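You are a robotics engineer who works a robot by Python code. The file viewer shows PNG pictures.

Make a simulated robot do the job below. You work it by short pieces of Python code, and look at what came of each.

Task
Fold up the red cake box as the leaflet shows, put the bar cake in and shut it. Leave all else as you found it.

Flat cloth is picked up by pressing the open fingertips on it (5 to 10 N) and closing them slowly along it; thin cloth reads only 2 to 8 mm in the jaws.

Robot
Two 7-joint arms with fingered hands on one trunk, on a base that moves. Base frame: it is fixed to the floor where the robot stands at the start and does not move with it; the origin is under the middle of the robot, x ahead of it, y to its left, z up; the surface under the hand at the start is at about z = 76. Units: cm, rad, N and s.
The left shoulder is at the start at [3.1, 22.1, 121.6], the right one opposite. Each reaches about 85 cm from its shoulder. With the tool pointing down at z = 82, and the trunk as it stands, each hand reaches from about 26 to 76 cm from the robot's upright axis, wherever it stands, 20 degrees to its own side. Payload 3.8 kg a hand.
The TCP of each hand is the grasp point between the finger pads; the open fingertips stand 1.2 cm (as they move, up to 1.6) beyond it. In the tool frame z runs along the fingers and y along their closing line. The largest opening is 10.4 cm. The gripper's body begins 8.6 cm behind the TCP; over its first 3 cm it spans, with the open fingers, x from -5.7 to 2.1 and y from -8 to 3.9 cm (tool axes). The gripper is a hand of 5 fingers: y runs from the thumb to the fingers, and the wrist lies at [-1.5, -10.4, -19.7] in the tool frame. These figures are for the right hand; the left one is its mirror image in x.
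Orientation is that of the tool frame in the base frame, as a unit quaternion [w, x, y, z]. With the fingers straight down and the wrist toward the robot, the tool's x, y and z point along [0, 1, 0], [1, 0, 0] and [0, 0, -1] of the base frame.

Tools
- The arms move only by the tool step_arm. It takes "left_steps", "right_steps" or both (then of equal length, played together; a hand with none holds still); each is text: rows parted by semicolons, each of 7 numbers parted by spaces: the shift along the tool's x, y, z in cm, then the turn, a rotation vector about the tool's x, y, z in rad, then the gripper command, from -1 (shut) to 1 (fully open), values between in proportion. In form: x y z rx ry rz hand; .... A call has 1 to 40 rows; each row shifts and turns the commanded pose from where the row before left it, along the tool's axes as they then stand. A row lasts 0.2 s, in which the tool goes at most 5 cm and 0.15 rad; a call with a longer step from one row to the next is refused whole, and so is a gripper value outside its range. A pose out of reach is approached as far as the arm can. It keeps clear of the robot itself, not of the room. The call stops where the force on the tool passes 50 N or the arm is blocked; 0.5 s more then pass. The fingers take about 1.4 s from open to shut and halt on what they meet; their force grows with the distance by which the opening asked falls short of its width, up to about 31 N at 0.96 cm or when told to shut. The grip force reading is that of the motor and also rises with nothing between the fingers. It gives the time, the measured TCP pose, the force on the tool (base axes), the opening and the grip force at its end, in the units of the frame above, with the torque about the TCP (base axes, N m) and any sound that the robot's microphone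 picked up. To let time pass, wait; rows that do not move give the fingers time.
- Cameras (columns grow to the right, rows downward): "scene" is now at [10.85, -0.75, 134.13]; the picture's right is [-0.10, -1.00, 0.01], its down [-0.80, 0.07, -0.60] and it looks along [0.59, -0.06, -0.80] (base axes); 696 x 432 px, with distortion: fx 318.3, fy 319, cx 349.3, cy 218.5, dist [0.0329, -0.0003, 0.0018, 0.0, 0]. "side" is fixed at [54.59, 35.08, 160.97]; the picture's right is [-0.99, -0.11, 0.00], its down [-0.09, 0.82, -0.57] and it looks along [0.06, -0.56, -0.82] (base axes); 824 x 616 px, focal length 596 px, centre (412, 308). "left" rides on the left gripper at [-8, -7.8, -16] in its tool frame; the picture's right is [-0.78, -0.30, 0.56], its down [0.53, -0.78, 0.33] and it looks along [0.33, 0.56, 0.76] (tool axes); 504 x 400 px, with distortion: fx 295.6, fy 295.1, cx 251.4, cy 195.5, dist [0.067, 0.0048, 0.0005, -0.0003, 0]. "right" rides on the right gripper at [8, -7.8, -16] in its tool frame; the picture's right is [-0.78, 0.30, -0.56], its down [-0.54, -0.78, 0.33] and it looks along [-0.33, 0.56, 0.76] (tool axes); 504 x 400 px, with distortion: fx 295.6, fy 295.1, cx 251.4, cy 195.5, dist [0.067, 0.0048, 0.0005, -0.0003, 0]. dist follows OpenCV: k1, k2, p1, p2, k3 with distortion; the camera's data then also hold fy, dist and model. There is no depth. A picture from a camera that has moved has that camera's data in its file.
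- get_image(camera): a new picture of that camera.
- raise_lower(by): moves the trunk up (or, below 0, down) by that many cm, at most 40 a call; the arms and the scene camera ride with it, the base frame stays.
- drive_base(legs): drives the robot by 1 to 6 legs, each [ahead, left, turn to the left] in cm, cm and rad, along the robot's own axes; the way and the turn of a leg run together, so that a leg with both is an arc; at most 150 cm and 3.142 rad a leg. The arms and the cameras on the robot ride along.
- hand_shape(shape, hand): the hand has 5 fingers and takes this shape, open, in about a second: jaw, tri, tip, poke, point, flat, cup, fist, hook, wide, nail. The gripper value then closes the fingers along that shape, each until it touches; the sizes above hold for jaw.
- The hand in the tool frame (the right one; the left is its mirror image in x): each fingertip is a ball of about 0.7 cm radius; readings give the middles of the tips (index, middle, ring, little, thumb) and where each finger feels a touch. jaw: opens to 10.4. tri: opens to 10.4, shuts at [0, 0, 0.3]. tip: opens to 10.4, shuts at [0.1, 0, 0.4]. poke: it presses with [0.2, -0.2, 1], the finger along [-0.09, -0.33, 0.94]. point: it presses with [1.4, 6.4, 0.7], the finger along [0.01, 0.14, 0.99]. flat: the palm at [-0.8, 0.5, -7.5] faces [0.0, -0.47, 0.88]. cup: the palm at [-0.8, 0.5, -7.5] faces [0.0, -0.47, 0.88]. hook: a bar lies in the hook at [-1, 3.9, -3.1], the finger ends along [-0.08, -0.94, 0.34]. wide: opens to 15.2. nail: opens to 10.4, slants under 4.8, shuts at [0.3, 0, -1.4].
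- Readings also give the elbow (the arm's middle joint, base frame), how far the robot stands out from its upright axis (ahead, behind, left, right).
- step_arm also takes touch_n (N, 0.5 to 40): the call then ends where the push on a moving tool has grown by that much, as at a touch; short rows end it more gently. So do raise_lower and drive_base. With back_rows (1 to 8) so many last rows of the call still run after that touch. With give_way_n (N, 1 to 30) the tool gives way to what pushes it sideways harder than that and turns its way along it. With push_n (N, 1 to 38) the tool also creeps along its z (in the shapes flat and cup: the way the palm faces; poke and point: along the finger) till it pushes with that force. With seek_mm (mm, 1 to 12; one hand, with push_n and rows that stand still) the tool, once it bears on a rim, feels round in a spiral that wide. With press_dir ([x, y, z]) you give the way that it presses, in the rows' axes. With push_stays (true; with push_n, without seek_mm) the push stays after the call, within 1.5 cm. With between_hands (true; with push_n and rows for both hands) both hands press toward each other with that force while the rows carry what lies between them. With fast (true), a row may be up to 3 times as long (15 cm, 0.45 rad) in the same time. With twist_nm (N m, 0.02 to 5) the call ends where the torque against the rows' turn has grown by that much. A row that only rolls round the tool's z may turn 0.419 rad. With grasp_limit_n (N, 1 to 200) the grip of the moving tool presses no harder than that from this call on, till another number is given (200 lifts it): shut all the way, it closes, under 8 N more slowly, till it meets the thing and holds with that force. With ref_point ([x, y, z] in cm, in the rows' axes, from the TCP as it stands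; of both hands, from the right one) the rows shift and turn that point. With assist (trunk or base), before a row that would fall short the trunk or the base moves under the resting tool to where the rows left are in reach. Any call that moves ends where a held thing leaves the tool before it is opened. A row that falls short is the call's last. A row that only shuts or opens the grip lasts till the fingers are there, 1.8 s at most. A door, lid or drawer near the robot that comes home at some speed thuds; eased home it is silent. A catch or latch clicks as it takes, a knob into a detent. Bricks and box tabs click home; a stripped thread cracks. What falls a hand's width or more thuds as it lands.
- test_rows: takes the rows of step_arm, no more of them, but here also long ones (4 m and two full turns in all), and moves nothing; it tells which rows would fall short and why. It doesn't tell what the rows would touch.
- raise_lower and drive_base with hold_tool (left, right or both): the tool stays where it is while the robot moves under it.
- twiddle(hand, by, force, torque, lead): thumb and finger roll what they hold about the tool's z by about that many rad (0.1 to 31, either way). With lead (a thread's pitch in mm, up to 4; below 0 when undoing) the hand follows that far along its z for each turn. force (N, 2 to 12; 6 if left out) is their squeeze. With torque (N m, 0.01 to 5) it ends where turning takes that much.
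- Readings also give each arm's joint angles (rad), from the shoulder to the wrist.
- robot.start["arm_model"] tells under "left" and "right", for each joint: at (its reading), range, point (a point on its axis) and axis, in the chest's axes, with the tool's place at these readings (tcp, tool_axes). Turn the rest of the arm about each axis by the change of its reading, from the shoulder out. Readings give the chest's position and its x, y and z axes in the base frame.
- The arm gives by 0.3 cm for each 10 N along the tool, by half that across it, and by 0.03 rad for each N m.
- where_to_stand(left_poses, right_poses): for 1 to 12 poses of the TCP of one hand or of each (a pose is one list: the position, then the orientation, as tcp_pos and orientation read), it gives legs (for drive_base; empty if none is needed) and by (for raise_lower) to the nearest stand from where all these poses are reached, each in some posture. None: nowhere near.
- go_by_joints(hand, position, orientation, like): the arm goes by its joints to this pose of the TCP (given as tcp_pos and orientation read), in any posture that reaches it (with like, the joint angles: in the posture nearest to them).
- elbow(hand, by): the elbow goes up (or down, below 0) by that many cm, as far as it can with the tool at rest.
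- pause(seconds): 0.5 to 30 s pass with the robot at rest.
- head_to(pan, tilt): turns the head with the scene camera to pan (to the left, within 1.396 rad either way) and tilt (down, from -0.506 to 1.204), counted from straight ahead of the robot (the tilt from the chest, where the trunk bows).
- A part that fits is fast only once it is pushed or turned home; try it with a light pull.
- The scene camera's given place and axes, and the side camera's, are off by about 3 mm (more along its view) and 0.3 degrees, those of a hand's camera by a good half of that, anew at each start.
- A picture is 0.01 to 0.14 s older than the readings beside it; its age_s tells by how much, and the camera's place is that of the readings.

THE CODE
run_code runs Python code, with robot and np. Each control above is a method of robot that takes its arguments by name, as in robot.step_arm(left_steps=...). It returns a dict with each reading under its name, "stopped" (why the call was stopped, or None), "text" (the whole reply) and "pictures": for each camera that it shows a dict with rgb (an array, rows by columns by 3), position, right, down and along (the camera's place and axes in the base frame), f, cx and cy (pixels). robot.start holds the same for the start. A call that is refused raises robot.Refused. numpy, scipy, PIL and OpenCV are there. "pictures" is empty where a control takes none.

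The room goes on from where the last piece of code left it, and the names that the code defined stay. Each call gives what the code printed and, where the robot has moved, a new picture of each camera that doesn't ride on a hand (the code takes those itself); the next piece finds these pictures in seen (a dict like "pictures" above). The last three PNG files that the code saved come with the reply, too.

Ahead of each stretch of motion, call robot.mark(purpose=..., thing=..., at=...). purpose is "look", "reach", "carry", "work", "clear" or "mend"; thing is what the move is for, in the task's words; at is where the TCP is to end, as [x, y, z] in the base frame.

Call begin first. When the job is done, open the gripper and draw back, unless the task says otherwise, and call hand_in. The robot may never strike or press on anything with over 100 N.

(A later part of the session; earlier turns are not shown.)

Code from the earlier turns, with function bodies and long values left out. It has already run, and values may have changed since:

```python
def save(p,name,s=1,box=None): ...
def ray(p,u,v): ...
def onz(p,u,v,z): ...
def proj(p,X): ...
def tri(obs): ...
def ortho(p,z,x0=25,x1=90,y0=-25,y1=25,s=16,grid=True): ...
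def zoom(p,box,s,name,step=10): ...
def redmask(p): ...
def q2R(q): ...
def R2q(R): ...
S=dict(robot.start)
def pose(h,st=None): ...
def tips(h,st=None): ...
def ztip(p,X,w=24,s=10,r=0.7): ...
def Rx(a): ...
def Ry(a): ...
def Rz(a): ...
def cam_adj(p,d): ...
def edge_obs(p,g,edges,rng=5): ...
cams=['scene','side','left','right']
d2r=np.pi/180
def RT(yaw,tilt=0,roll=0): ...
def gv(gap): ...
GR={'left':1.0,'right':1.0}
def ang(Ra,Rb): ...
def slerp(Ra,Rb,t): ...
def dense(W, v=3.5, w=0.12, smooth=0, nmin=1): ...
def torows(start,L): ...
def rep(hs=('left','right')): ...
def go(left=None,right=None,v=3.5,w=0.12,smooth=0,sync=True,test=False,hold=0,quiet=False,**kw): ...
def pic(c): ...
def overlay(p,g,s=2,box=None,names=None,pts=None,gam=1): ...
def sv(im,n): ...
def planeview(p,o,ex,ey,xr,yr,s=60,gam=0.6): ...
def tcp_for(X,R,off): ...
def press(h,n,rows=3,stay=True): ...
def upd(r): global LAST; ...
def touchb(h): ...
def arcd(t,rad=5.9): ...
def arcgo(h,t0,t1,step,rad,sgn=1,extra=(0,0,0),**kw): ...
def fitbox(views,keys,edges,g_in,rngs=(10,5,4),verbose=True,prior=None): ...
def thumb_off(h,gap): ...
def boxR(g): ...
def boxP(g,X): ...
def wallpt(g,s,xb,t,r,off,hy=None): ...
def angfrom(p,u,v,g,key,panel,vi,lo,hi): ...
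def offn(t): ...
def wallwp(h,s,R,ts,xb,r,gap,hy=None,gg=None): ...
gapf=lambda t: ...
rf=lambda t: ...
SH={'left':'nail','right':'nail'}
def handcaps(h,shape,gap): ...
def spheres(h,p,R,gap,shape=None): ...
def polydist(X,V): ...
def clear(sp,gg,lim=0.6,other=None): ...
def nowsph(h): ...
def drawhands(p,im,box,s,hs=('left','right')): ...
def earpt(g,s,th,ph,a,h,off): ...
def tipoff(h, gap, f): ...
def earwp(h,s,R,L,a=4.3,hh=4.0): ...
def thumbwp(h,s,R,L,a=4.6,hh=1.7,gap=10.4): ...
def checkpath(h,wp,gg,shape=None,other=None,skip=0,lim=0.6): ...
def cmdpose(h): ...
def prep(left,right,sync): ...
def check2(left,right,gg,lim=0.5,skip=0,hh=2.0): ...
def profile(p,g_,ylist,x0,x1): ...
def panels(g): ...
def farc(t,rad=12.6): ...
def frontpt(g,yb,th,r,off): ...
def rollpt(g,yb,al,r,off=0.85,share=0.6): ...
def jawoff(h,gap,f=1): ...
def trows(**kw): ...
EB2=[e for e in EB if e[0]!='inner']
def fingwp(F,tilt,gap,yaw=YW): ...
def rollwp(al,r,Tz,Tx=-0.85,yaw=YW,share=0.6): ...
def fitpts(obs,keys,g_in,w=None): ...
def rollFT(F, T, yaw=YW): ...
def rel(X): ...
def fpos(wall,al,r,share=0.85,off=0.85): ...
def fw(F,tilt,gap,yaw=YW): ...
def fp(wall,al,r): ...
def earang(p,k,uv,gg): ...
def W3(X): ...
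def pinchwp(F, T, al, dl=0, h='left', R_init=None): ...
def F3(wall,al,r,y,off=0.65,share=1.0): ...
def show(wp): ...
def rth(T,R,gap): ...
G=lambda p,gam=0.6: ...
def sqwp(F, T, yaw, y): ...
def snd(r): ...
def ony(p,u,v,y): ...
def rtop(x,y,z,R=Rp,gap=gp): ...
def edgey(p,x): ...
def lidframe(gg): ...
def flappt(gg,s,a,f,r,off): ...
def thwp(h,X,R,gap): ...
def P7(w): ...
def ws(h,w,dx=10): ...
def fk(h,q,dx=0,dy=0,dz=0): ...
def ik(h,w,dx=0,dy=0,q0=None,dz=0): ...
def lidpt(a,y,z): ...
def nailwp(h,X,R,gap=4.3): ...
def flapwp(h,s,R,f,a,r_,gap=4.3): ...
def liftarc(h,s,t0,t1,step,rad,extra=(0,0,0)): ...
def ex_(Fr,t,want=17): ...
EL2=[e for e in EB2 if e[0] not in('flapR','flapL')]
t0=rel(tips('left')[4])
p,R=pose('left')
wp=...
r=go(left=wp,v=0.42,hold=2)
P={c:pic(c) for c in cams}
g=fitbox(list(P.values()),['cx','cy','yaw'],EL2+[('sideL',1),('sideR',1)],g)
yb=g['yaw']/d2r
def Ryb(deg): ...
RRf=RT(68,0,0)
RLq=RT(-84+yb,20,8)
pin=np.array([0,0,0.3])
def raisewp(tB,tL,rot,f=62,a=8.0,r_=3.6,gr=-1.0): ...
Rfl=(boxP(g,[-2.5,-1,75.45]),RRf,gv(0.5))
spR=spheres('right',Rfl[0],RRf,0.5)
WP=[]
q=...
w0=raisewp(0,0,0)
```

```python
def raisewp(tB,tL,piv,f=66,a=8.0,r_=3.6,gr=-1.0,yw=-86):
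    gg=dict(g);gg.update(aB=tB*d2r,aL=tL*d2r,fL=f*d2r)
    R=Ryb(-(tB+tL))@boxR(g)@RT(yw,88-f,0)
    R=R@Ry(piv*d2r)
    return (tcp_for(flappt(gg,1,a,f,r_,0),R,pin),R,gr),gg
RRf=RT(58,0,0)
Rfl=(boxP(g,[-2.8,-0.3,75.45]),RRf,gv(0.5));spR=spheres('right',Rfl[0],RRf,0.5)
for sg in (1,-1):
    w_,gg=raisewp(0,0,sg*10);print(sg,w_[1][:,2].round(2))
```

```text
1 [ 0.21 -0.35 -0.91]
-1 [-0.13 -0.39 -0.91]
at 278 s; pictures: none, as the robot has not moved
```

```python
sg=1 if raisewp(0,0,10)[0][1][0,2]>raisewp(0,0,-10)[0][1][0,2] else -1   # sg*piv>0: wrist toward the robot
q=S['left_joint angles'];WP=[];plan=[(0,0,8),(20,2,-2),(45,3,-14),(70,3,-26),(90,4,-35)]
for tB,tL,pv in plan:
    w_,gg=raisewp(tB,tL,sg*pv);q,e=ik('left',w_,q0=q);pts=fk('left',q)[2];WP.append(w_)
    print(tB,tL,w_[0].round(1),round(e,2),q.round(2),'elb',pts[3].round(0),'wr',pts[5].round(0),np.linalg.norm(pts[5]-pts[1]).round(1),{k:v for k,v in clear(spheres('left',w_[0],w_[1],0.2,'jaw'),gg,1.0,spR).items()},{k:v for k,v in clear(spR,gg,2.5).items() if 'base' not in k})
print(trows(left=WP,v=2))
```

```text
0 0 [68.6 17.6 79.8] 0.0 [ 0.89  0.53 -0.87  0.76  2.06 -1.14 -1.81] elb [ 34.  35. 105.] wr [65. 34. 94.] 59.8 {'middle-flapL': -0.1, 'little-flapL': 0.43, 'ring-flapL': -0.08, 'thumb-flapL': -0.03, 'index-flapL': 0.0, 'HH index-palm': 19.5} {'thumb-earR': 1.46, 'thumb-front': 1.6, 'thumb-inner': 1.0, 'thumb-strip': 1.0}
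20 2 [66.4 17.5 84.6] 0.0 [ 0.74  0.75 -0.8   1.22  2.07 -1.   -1.84] elb [ 29.  40. 105.] wr [61. 34. 98.] 54.3 {'middle-flapL': -0.1, 'little-flapL': 0.05, 'ring-flapL': -0.1, 'thumb-flapL': -0.03, 'index-flapL': 0.01, 'HH index-palm': 17.2} {'thumb-earR': 1.46, 'thumb-front': 1.6, 'thumb-inner': 1.0, 'thumb-strip': 1.0}
45 3 [61.6 17.3 88.9] 0.0 [ 0.53  0.98 -0.7   1.64  2.1  -0.82 -1.98] elb [ 24.  45. 107.] wr [ 54.  34. 102.] 46.7 {'middle-flapL': -0.1, 'little-flapL': -0.0, 'ring-flapL': -0.11, 'thumb-flapL': -0.04, 'index-flapL': 0.02, 'HH index-palm': 14.2} {'thumb-earR': 1.46, 'thumb-front': 1.6, 'thumb-inner': 1.0, 'thumb-strip': 1.0}
70 3 [55.6 17.1 90.7] 0.0 [ 0.23  1.21 -0.56  1.98  2.18 -0.58 -2.24] elb [ 18.  49. 110.] wr [ 46.  33. 103.] 39.2 {'middle-flapL': -0.09, 'little-flapL': -0.03, 'ring-flapL': -0.11, 'thumb-flapL': -0.05, 'index-flapL': 0.04, 'HH index-palm': 11.3} {'thumb-earR': 1.46, 'thumb-front': 1.6, 'thumb-inner': 1.0, 'thumb-strip': 1.0}
90 4 [50.5 16.8 90.2] 0.0 [-0.34  1.24 -0.17  2.18  2.19 -0.41 -2.58] elb [ 12.  49. 111.] wr [ 39.  33. 101.] 34.1 {'middle-flapL': -0.07, 'little-flapL': -0.03, 'ring-flapL': -0.1, 'thumb-flapL': -0.06, 'index-flapL': 0.05, 'HH index-palm': 8.2} {'thumb-earR': 1.46, 'thumb-front': 1.6, 'thumb-inner': 1.0, 'thumb-strip': 1.0}
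18 rows: every row is in reach
at 278 s; pictures: scene, side
```

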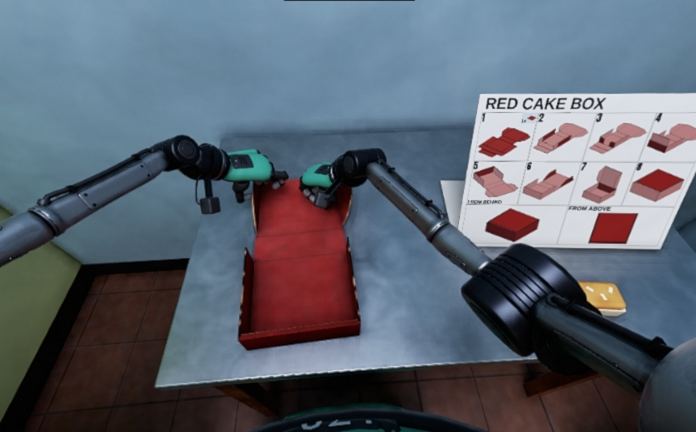

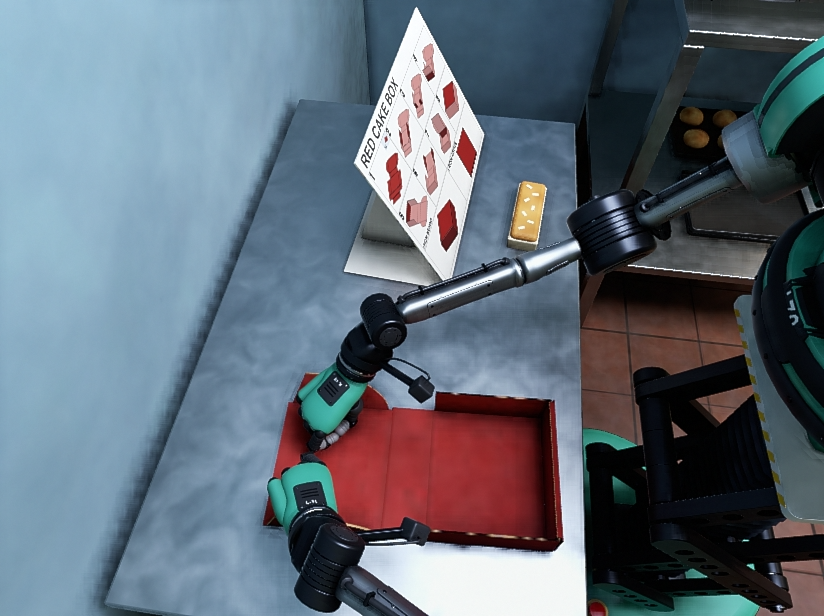

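```python
r=robot.pause(seconds=3);upd(r)
pl,Rl=pose('left');pr,Rr_=pose('right')
w0,_=raisewp(0,0,8)
pre=(w0[0]-w0[1][:,2]*1.2,w0[1],gv(4.5))
Rfl=(boxP(g,[-2.3,-0.3,76.0]),RRf,gv(0.5))
robot.mark(purpose='clear',thing='left lid flap',at=pre[0].tolist())
r=go(left=[(pl+[0,2.2,-0.3],slerp(Rl,w0[1],0.4),gv(4.3))],v=0.9,quiet=True)
Rw=[(pr+[-1.5,0.3,2.6],Rr_,gv(0.6)),(boxP(g,[6,-1.5,80.5]),RRf,gv(0.6)),(boxP(g,[-1.6,-0.4,78.6]),RRf,gv(0.5)),Rfl]
pl,Rl=pose('left');Lw=[(pl+(pre[0]-pl)*k/3,slerp(Rl,pre[1],k/3),gv(4.5)) for k in (1,2,3,3)]
g['fL']=62*d2r
check2(Lw,Rw,g,lim=0.2,hh=2,skip=2)
robot.mark(purpose='reach',thing='floor of the cake box (hold down) and left lid flap',at=Rfl[0].tolist())
r=go(left=Lw,right=Rw,v=[2,3.5,3,1.5],smooth=1,sync='cmd',quiet=True)
r=press('right',18,rows=4)
r=robot.hand_shape(shape='jaw',hand='left');upd(r);SH['left']='jaw';GR['left']=1.0;rep()
P={c:pic(c) for c in cams}
g=fitbox(list(P.values()),['cx','cy','yaw'],EL2+[('sideL',1),('sideR',1)],g)
g=fitbox(list(P.values()),['fL','fR'],[(n,k) for k in (1,2,3,4) for n in('flapL','flapR')],g,rngs=(10,6,4))
sv(overlay(P['left'],g,2,gam=0.7),'a.png');sv(overlay(P['scene'],g,4,(200,140,440,360),gam=0.7),'b.png')
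```

```text
t 285.1 stopped: None {'right_touch': [[0.71, 0.58, -1.13], None, None, None, None]}
  left tcp [70.23, 16.46, 79.36] F [-0.5, -0.1, 0.1] gap 4.39 0.1 thumb [69.13 19.61 80.01] index [70.53 13.9  81.49]
  right tcp [68.19, 2.59, 75.44] F [4.2, 1.6, 11.3] gap 0.47 5.3 thumb [67.47  2.24 77.27] index [68.27  3.31 77.2 ]
t 286.0 stopped: None {'right_touch': [[0.73, 0.68, -1.03], None, None, None, None]}
  left tcp [70.23, 16.44, 79.36] F [0.4, 0.1, -0.2] gap 9.39 0.1 thumb [68.91 21.75 77.7 ] index [70.97 10.99 80.39]
  right tcp [68.2, 2.57, 75.45] F [3.3, 0.1, 11.6] gap 0.45 4.9 thumb [67.48  2.21 77.27] index [68.1   3.21 77.14]
fit 15.6 [18, 22, 11, 5] {'cx': 45.99, 'cy': 5.9, 'yaw': 0.98}
fit 11.1 [17, 33, 9, 0] {'fL': 49.5, 'fR': 61.26}
at 288 s; pictures: scene, side, a.png, b.png
```

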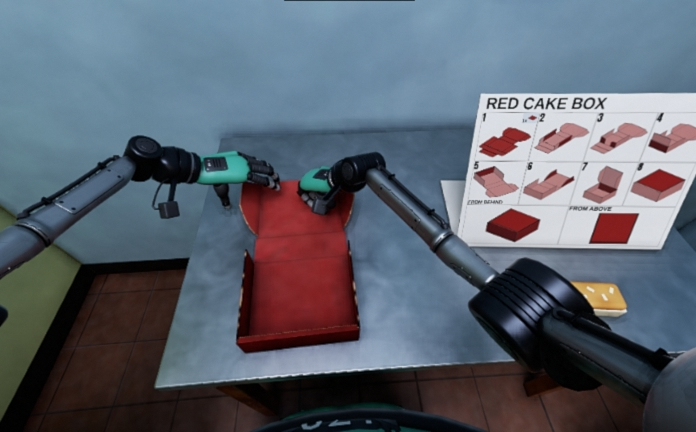

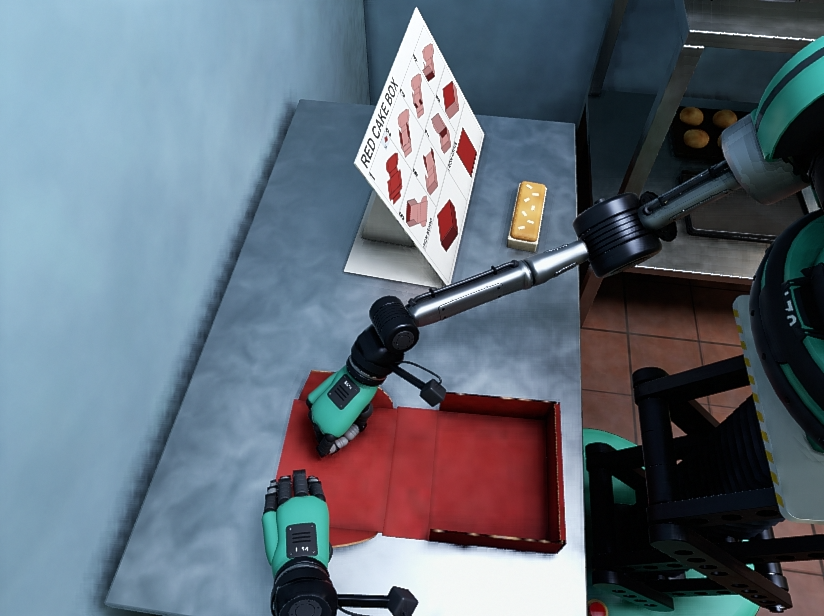

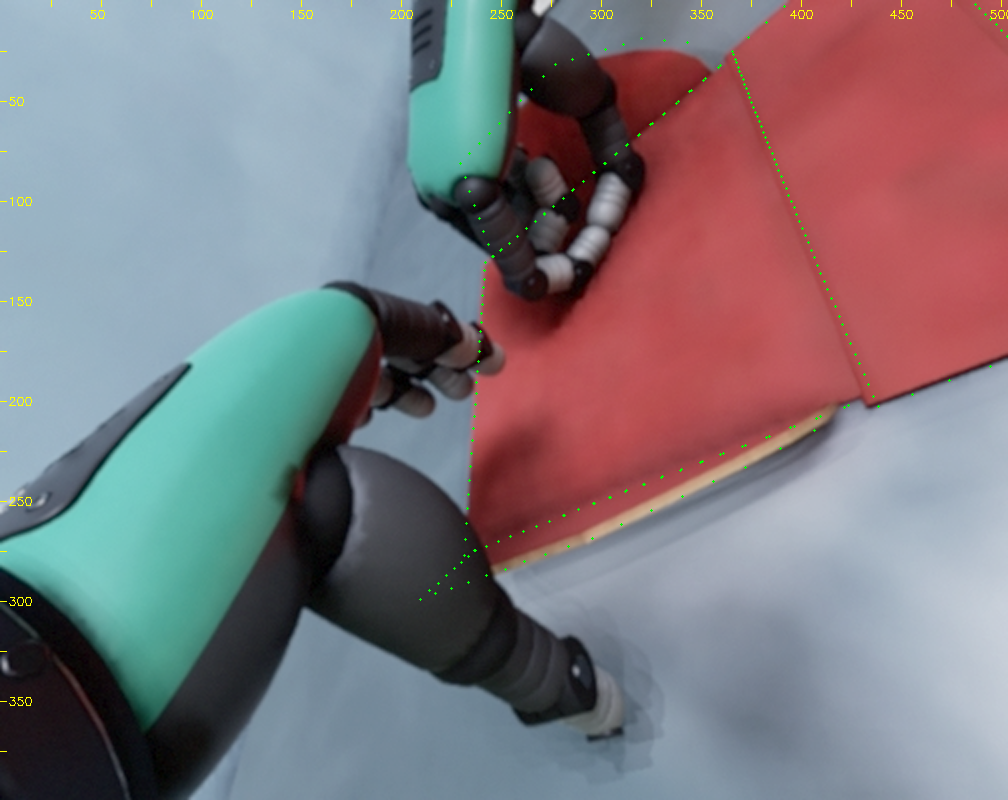

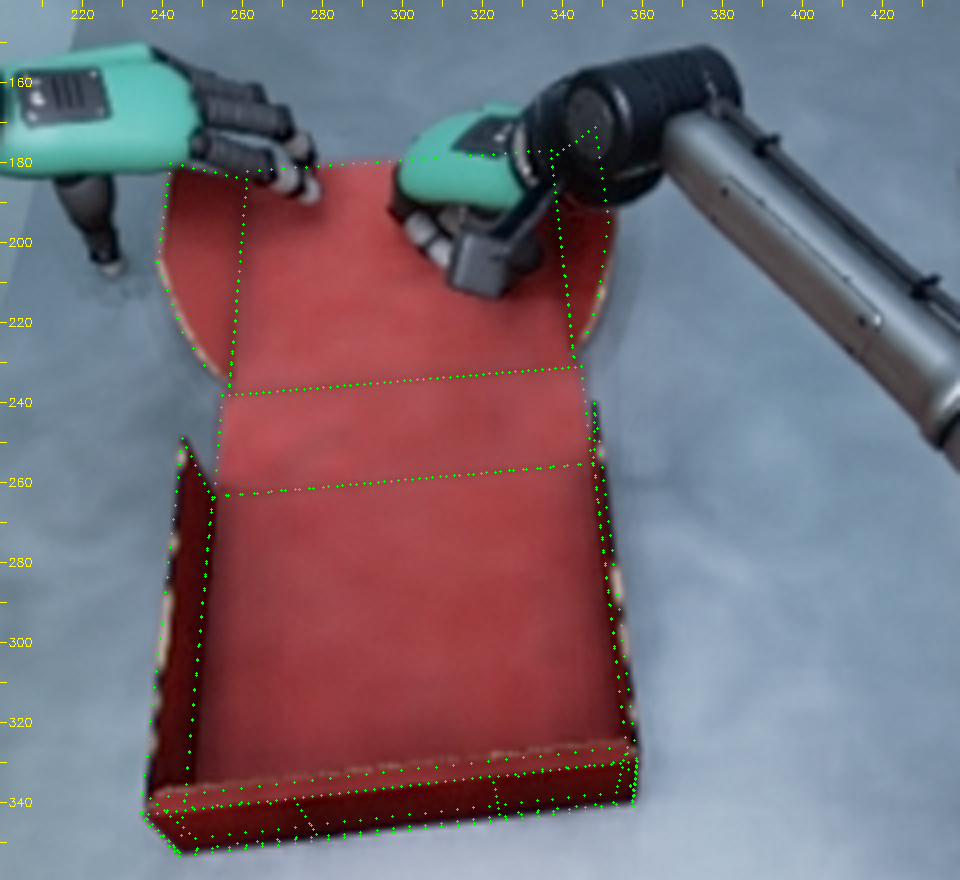

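```python
def gs(**kw):
    r=go(**kw)
    if r['stopped']: 
        print('STOPPED',r['stopped']);raise RuntimeError('stopped')
    return r
yb=g['yaw']/d2r
w0,_=raisewp(0,0,8,f=60)
RRf=RT(58,0,0);Rfl=(boxP(g,[-2.3,-0.3,76.0]),RRf,gv(0.7))
pl,Rl=pose('left');pr,Rr_=pose('right')
pre=(w0[0]-w0[1][:,2]*0.3,w0[1],gv(3.5))
Rw=[(pr+[-0.3,0.1,2.6],Rr_,gv(0.7)),(boxP(g,[6,-1.5,80.5]),RRf,gv(0.7)),(boxP(g,[-1.6,-0.4,78.6]),RRf,gv(0.7)),Rfl]
Lw=[(pl+(pre[0]-pl)*k/3,slerp(Rl,pre[1],k/3),gv(gp_)) for k,gp_ in ((1,9),(2,6.5),(3,4.5),(3,3.5))]
check2(Lw,Rw,g,lim=0.2,hh=2,skip=1);print(trows(left=Lw,right=Rw,v=[2,3.5,3,1.5]))
robot.mark(purpose='reach',thing='floor of the cake box (hold down) and left lid flap',at=Rfl[0].tolist())
r=gs(left=Lw,right=Rw,v=[2,3.5,3,1.5],smooth=1)
r=press('right',18,rows=4)
P={c:pic(c) for c in cams}
g=fitbox(list(P.values()),['cx','cy','yaw'],EL2+[('sideL',1),('sideR',1)],g)
g=fitbox(list(P.values()),['fL','fR'],[(n,k) for k in (1,2,3,4) for n in('flapL','flapR')],g,rngs=(10,6,4))
sv(overlay(P['left'],g,2,gam=0.7),'a.png')
```

```text
12 rows: every row is in reach
t 293.7 stopped: None {'right_touch': [[0.65, 1.35, -0.72], None, None, None, [0.03, -0.64, -0.78]]}
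  left tcp [68.16, 17.93, 80.11] F [0.7, -0.5, -0.4] gap 3.5 0.0 thumb [67.98 20.04 78.6 ] index [67.81 15.55 80.76]
  right tcp [43.61, 5.52, 75.58] F [2.4, -1.3, 10.2] gap 0.73 0.0 thumb [42.84  4.69 77.1 ] index [43.9   6.58 77.  ]
t 294.7 stopped: None {'right_touch': [[0.58, 1.28, -0.85], None, None, None, [-0.01, -0.71, -0.83]]}
  left tcp [68.1, 17.89, 80.15] F [-0.1, -0.3, 0.2] gap 3.5 0.1 thumb [67.92 20.   78.64] index [67.75 15.51 80.8 ]
  right tcp [43.62, 5.54, 75.53] F [0.9, -3.9, 16.7] gap 0.83 0.1 thumb [42.77  4.66 77.08] index [43.9   6.59 76.95]
fit 20.3 [23, 24, 18, 11] {'cx': 45.91, 'cy': 5.93, 'yaw': 1.3}
fit 42.5 [46, 46, 32, 16] {'fL': 52.49, 'fR': 51.97}
at 295 s; pictures: scene, side, a.png
```

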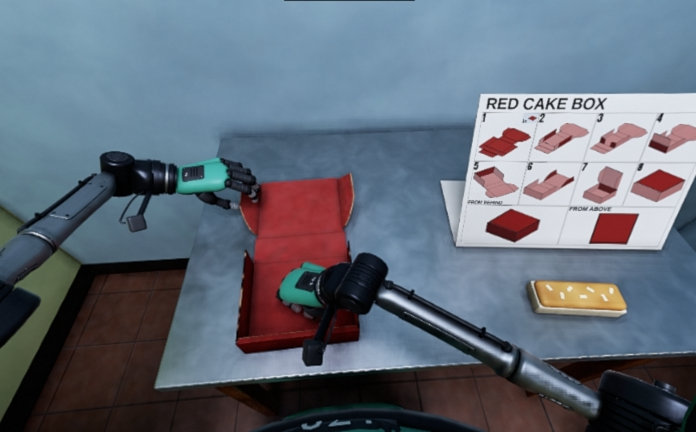

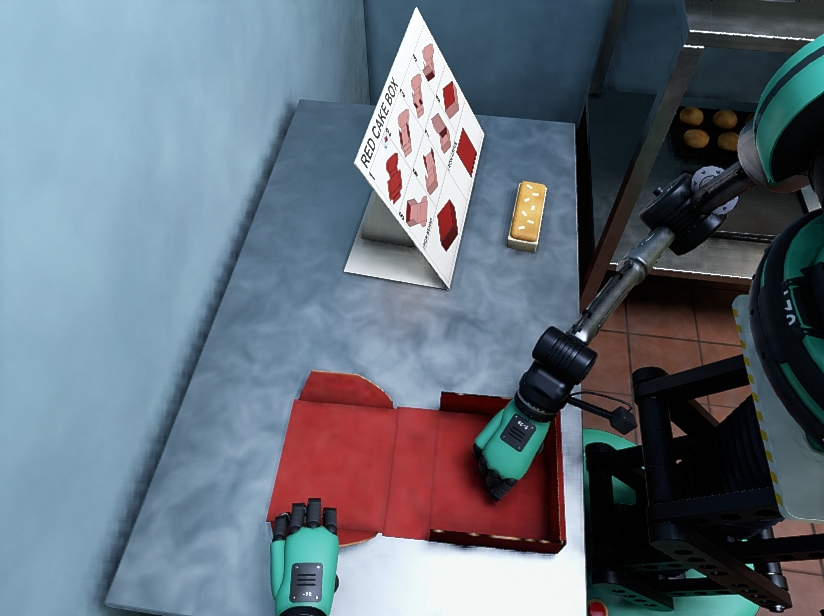

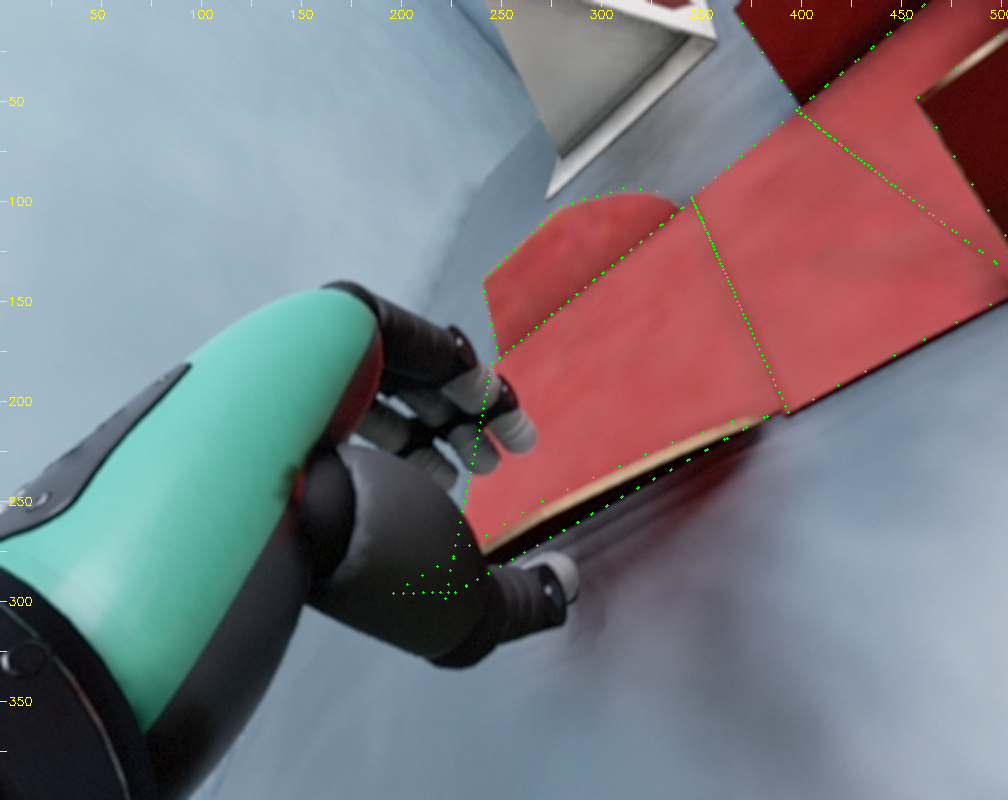

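```python
Pcake=dict(P)
w0,_=raisewp(0,0,8,f=58)
robot.mark(purpose='reach',thing='left lid flap: pinch',at=w0[0].tolist())
r=go(left=[(w0[0],w0[1],gv(1.2)),(w0[0],w0[1],-1.0)],v=0.3,hold=3,grasp_limit_n=11);touchb('left')
plan=[(8,1,5,59),(20,2,-1,60),(33,3,-7,61),(45,3,-13,62),(58,3,-19,63),(70,3,-25,64),(80,3,-30,64)]
WP=[raisewp(tB,tL,pv,f=f)[0] for tB,tL,pv,f in plan]
print(trows(left=WP,v=1.2))
if not r['stopped'] and S['left_gripper_force']>5:
    robot.mark(purpose='work',thing='back wall and lid of the cake box: raise',at=WP[-1][0].tolist())
    r=go(left=WP,v=1.2,w=0.09,hold=1);print(S['left_elbow'])
P={c:pic(c) for c in cams}
g2=dict(g);g2.update(aB=80*d2r,aL=3*d2r,fL=64*d2r)
sv(overlay(P['left'],g2,2,gam=0.7),'a.png');sv(overlay(P['scene'],g2,4,(200,100,440,360),gam=0.7),'b.png');sv(overlay(P['side'],g2,3,(330,340,640,616),gam=0.7),'c.png')
```

```text
t 297.6 stopped: None {'left_touch': [[-0.51, -0.02, 0.48], [1.03, -0.1, 0.42], [2.74, -0.09, 0.24], None, [-0.06, -0.35, 0.17]], 'right_touch': [[0.61, 1.33, -0.79], None, None, None, [0.01, -0.8, -0.69]]}
  left tcp [68.26, 17.86, 79.46] F [-1.6, 1.0, 1.1] gap 0.43 10.5 thumb [68.19 18.64 78.74] index [67.79 17.3  79.32]
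  right tcp [43.59, 5.51, 75.58] F [0.4, -5.0, 18.7] gap 0.77 0.1 thumb [42.88  4.7  77.06] index [43.87  6.46 77.06]
   touch left 0 base [67.85 17.57 78.97] rel tip (tool) [ 0.05 -0.4   0.18]
   touch left 1 base [69.34 17.9  79.18] rel tip (tool) [-0.1  -0.63  0.18]
   touch left 2 base [70.98 18.25 79.55] rel tip (tool) [-0.02 -0.53  0.12]
   touch left 4 base [68.21 18.07 79.13] rel tip (tool) [-0.02  0.69 -0.06]
20 rows: every row is in reach
t 302.2 stopped: None {'left_touch': [[-0.58, -0.15, 0.26], [1.15, -0.12, 0.32], [2.83, -0.07, 0.13], [4.26, -0.09, -1.15], [0.04, -0.5, 0.26]], 'right_touch': [[0.52, 1.25, -0.7], None, None, None, None]}
  left tcp [52.83, 16.83, 90.64] F [1.0, 0.0, -1.3] gap 0.13 11.5 thumb [53.38 17.65 90.29] index [52.6  16.54 90.03]
  right tcp [43.59, 5.38, 75.68] F [-2.0, -4.7, 19.1] gap 0.81 0.1 thumb [42.71  4.45 77.14] index [43.91  6.44 77.04]
[16.54, 49.9, 112.22]
at 302 s; pictures: scene, side, a.png, b.png, c.png
```

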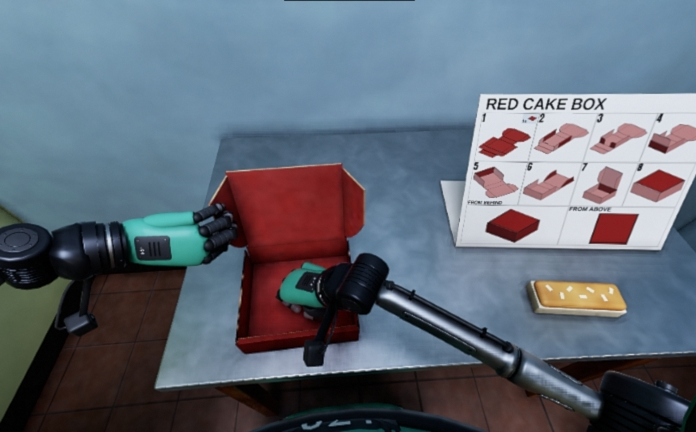

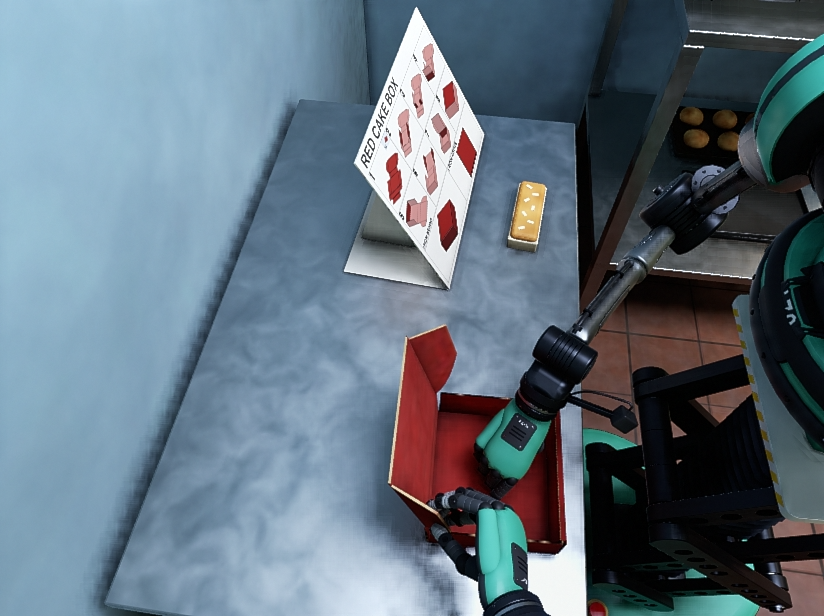

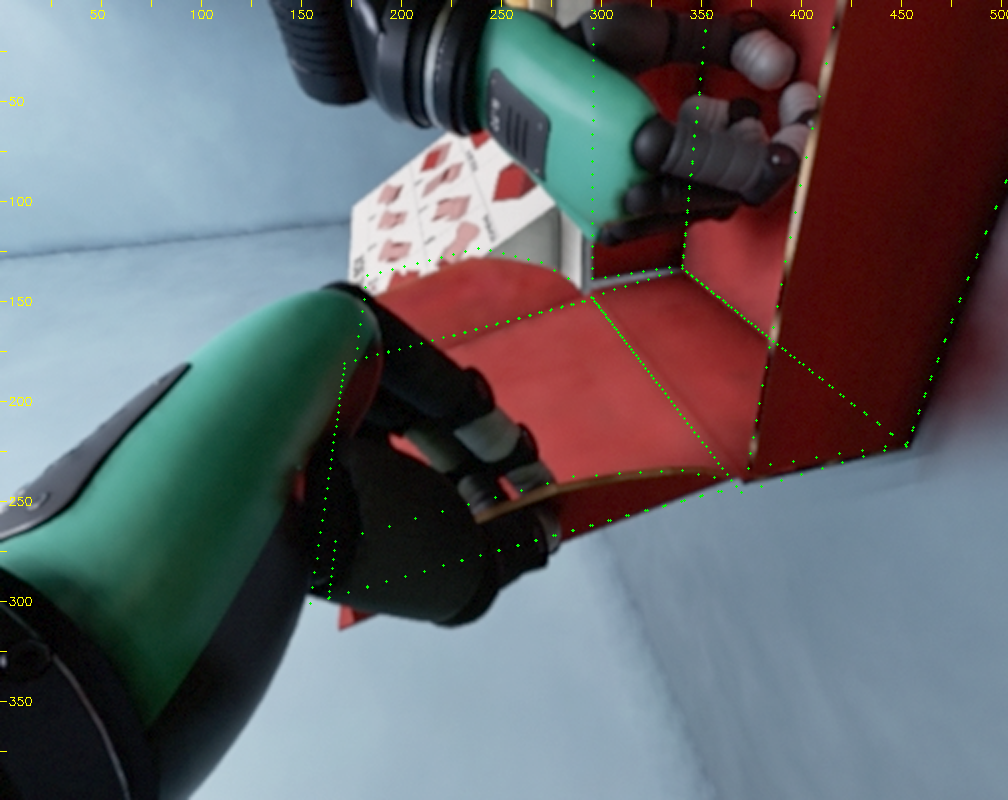

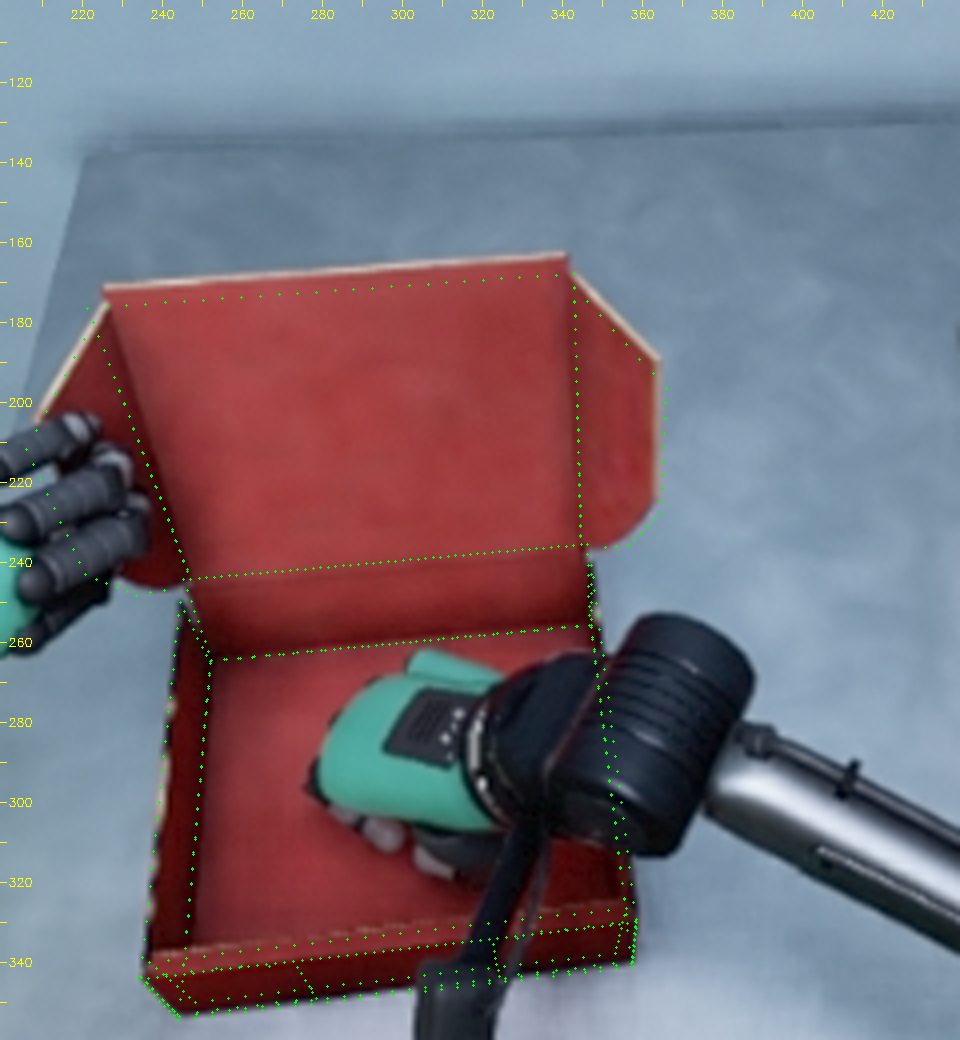

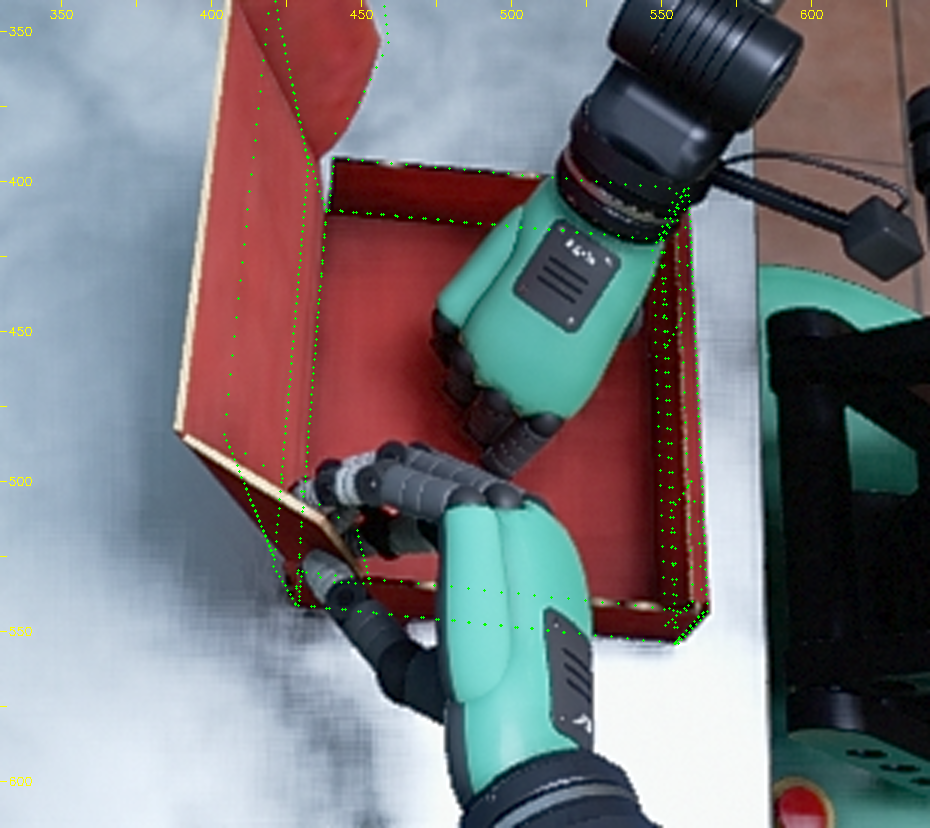

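```python
ET=[('sideL',1),('sideR',1),('front',1),('front',3),('sideL',0),('sideR',0)]
obs=[(P['scene'],'lid',1,225.5,171),(P['scene'],'lid',2,341.5,162.8),(P['side'],'lid',1,388.5,483.5),(P['side'],'lid',2,406,338),(P['left'],'lid',1,169,314),(P['scene'],'flapR',4,364.5,189.5),(P['side'],'flapR',4,446,325.5),(P['left'],'flapL',4,237.5,261)]
g=fitpts(obs,['aB','aL','fL','fR'],g2)
for tB,tL in [(90,0),(90,8),(90,14)]:
    gg=dict(g);gg.update(aB=tB*d2r,aL=tL*d2r);print(tB,tL,{k:v for k,v in clear(nowsph('right'),gg,3).items() if 'lid' in k or 'flap' in k})
# where the pinch sits on the flap now
p,R=pose('left');X=p+R@pin;ol,Rl_=lidframe(g);loc=Rl_.T@(X-ol);print('pinch in lid frame',loc.round(2))
def rigid(gg,gg0,p,R,piv=0):
    o0,R0_=lidframe(gg0);o1,R1_=lidframe(gg);Q=R1_@R0_.T
    Rn=Q@R@Ry(piv*d2r);return (o1+Q@(p+R@pin-o0)-Rn@pin,Rn,-1.0)
WP=[]
for tB,tL,pv in [(87,-2,-4),(90,2,-8),(90,9,-12)]:
    gg=dict(g);gg.update(aB=tB*d2r,aL=tL*d2r);WP.append(rigid(gg,g,p,R,pv))
print(trows(left=WP,v=0.7));print([w_[0].round(1) for w_ in WP])
```

```text
fitpts 22.1 {'aB': 38.36, 'aL': 52.3, 'fL': 79.57, 'fR': 44.52}
90 0 {}
90 8 {}
90 14 {'wrist-flapR': 2.86}
pinch in lid frame [10.55 10.62  5.78]
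13 rows: every row is in reach
[array([49.5, 16.8, 93.5]), array([47.8, 16.7, 92.8]), array([46.6, 16.7, 92. ])]
at 302 s; pictures: scene, side
```

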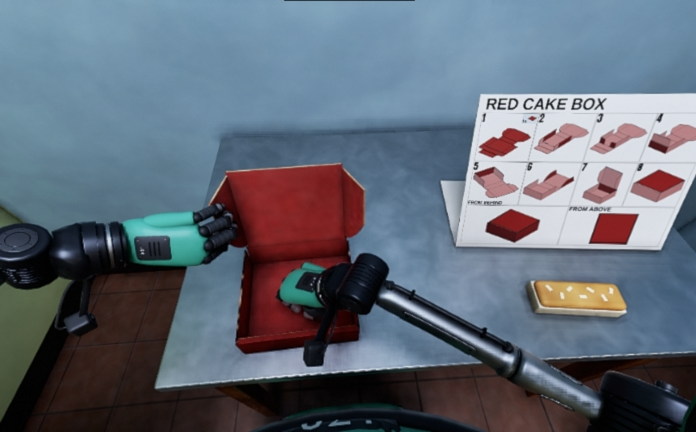

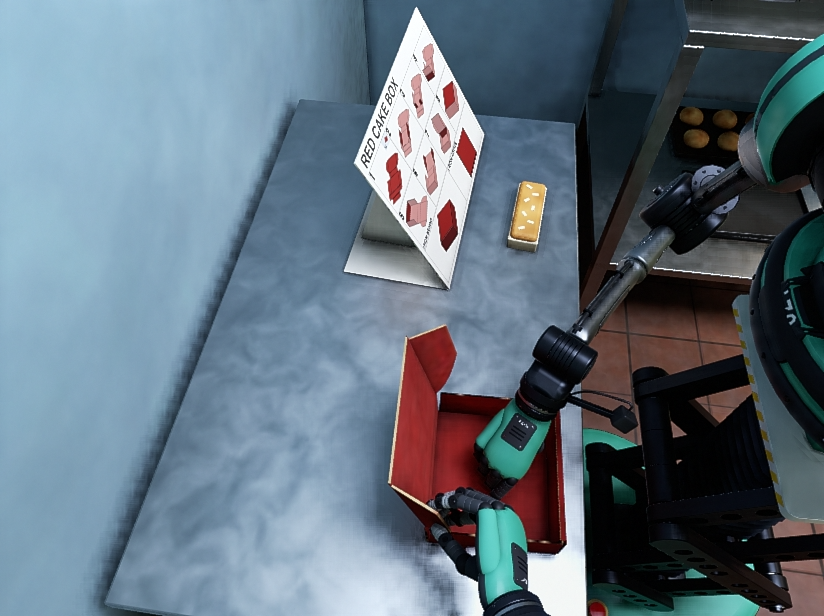

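```python
obs=[(P['scene'],'lid',1,225.5,171),(P['scene'],'lid',2,341.5,162.8),(P['side'],'lid',1,388.5,483.5),(P['side'],'lid',2,406,338),(P['scene'],'flapR',4,364.5,189.5),(P['side'],'flapR',4,446,325.5),
(P['left'],'back',1,372,241.5),(P['left'],'back',2,294,146.5)]
g=fitpts(obs,['aB','aL','fR'],g2)
g=fitbox([P['left'],P['side'],P['scene']],['fL'],[('flapL',k) for k in (0,1,2,3,4)],g,rngs=(8,5,4))
p,R=pose('left');X=p+R@pin;ol,Rl_=lidframe(g);loc=Rl_.T@(X-ol);print('pinch in lid frame',loc.round(2))
WP=[]
for tB,tL,pv in [(87,-2,-4),(90,3,-8),(90,12,-13)]:
    gg=dict(g);gg.update(aB=tB*d2r,aL=tL*d2r);WP.append(rigid(gg,g,p,R,pv))
    print({k:v for k,v in clear(nowsph('right'),gg,3).items() if 'lid' in k or 'flap' in k},clear(spheres('left',WP[-1][0],WP[-1][1],0.2),gg,-9,nowsph('right')))
print(trows(left=WP,v=0.7));print([w_[0].round(1) for w_ in WP])
q=S['left_joint angles']
for w_ in WP: q,e=ik('left',w_,q0=q);print(q.round(2),fk('left',q)[2][3].round(0))
sv(overlay(P['left'],g,2,gam=0.7),'a.png');sv(overlay(P['side'],g,3,(330,310,640,616),gam=0.7),'c.png')
```

```text
fitpts 3.8 {'aB': 83.44, 'aL': -7.66, 'fR': 55.55}
fit 0.0 [0, 0, 0] {'fL': 64.0}
pinch in lid frame [ 7.51 10.62  3.77]
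{} {'HH index-palm': 8.5}
{} {'HH index-palm': 7.6}
{'wrist-flapR': 2.55} {'HH index-palm': 6.8}
8 rows: every row is in reach
[array([51.1, 16.8, 90.3]), array([49.8, 16.8, 89.7]), array([48.7, 16.7, 89. ])]
[-0.18  1.31 -0.32  2.14  2.38 -0.43 -2.7 ] [ 15.  50. 113.]
[-0.36  1.3  -0.2   2.18  2.39 -0.38 -2.84] [ 13.  50. 113.]
[-0.49  1.26 -0.12  2.21  2.35 -0.34 -2.95] [ 12.  50. 112.]
at 302 s; pictures: scene, side, a.png, c.png
```

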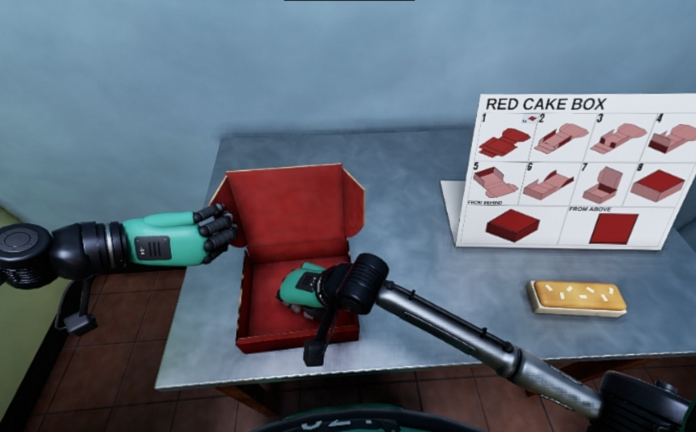

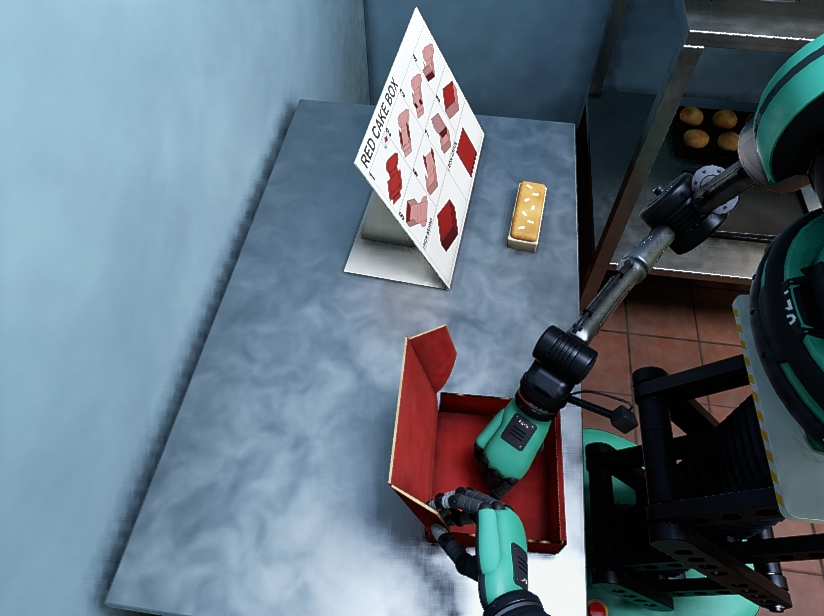

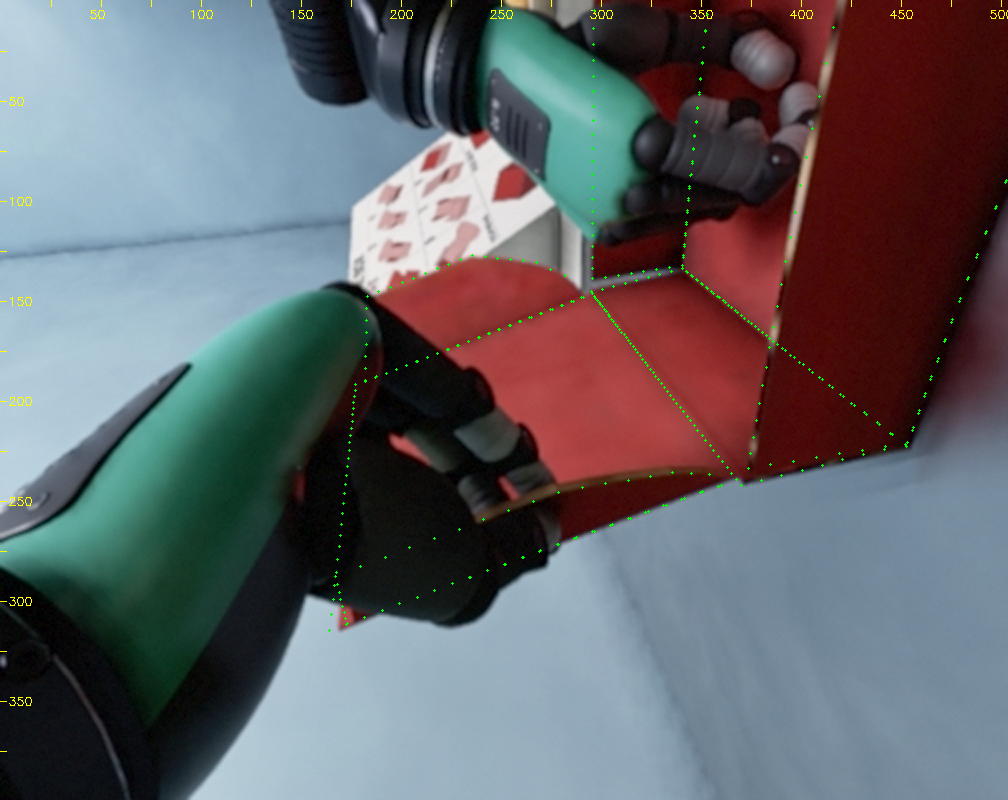

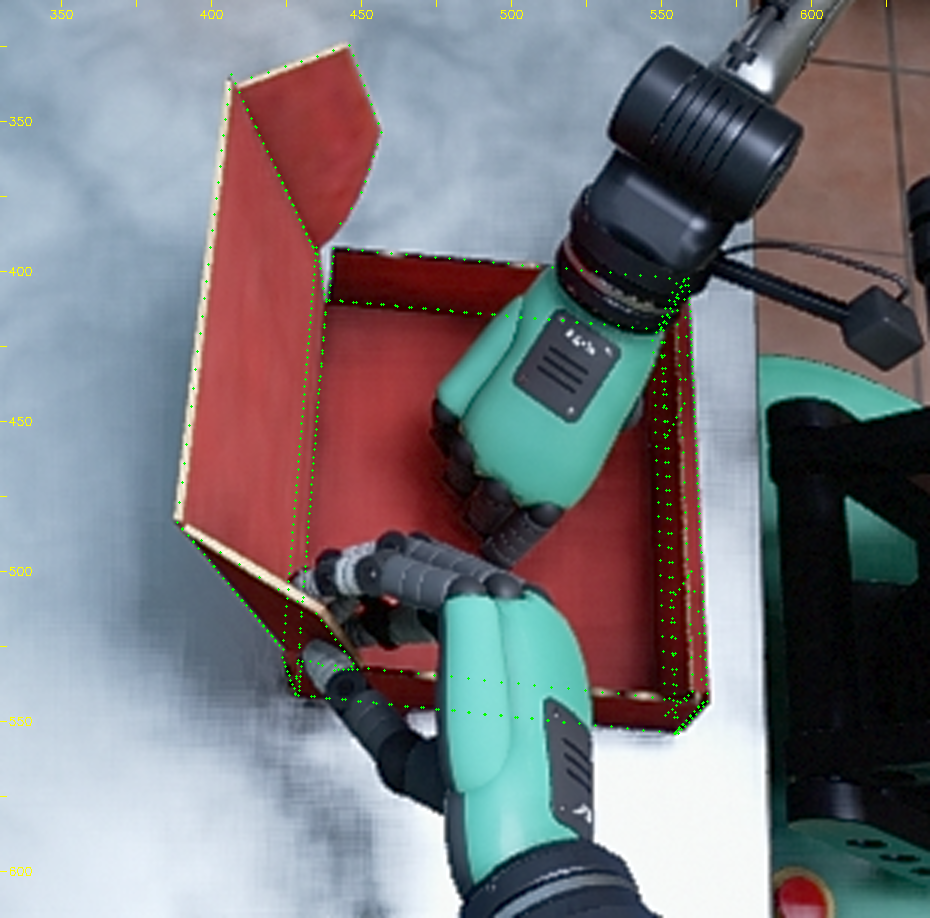

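```python
WP=[]
for tB,tL,pv in [(87,-2,-6),(90,3,-12),(90,12,-19)]:
    gg=dict(g);gg.update(aB=tB*d2r,aL=tL*d2r);WP.append(rigid(gg,g,p,R,pv))
robot.mark(purpose='work',thing='back wall of the cake box: upright',at=WP[-1][0].tolist())
r=gs(left=WP,v=0.7,sync='cmd',hold=1)
r=robot.pause(seconds=5);upd(r);snd(r);print(S['left_elbow'],S['left_joint angles'])
P={c:pic(c) for c in cams}
g2=dict(g);g2.update(aB=90*d2r,aL=12*d2r)
sv(overlay(P['left'],g2,2,gam=0.7),'a.png');sv(overlay(P['scene'],g2,4,(200,130,440,360),gam=0.7),'b.png');sv(overlay(P['side'],g2,3,(330,310,640,616),gam=0.7),'c.png')
```

```text
t 304.6 stopped: None {'left_touch': [[-0.6, -0.18, 0.31], [1.15, -0.19, 0.32], [2.83, -0.08, 0.02], [4.22, -0.09, -1.16], [0.04, -0.5, 0.23]], 'right_touch': [[0.62, 1.17, -0.53], None, None, None, None]}
  left tcp [48.71, 16.78, 89.04] F [2.3, -0.3, 0.1] gap 0.18 11.0 thumb [49.31 17.63 88.89] index [48.54 16.49 88.3 ]
  right tcp [43.58, 5.42, 75.7] F [-1.8, -4.4, 18.7] gap 0.8 0.1 thumb [42.7   4.49 77.16] index [43.9   6.48 77.06]
['left_mean force: [2.29, -0.7, -0.04]', 'right_mean force: [-0.54, -2.96, 18.0]']
[13.23, 50.36, 113.93] [-0.431, 1.335, -0.145, 2.238, 2.176, -0.335, -2.642]
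at 310 s; pictures: scene, side, a.png, b.png, c.png
```

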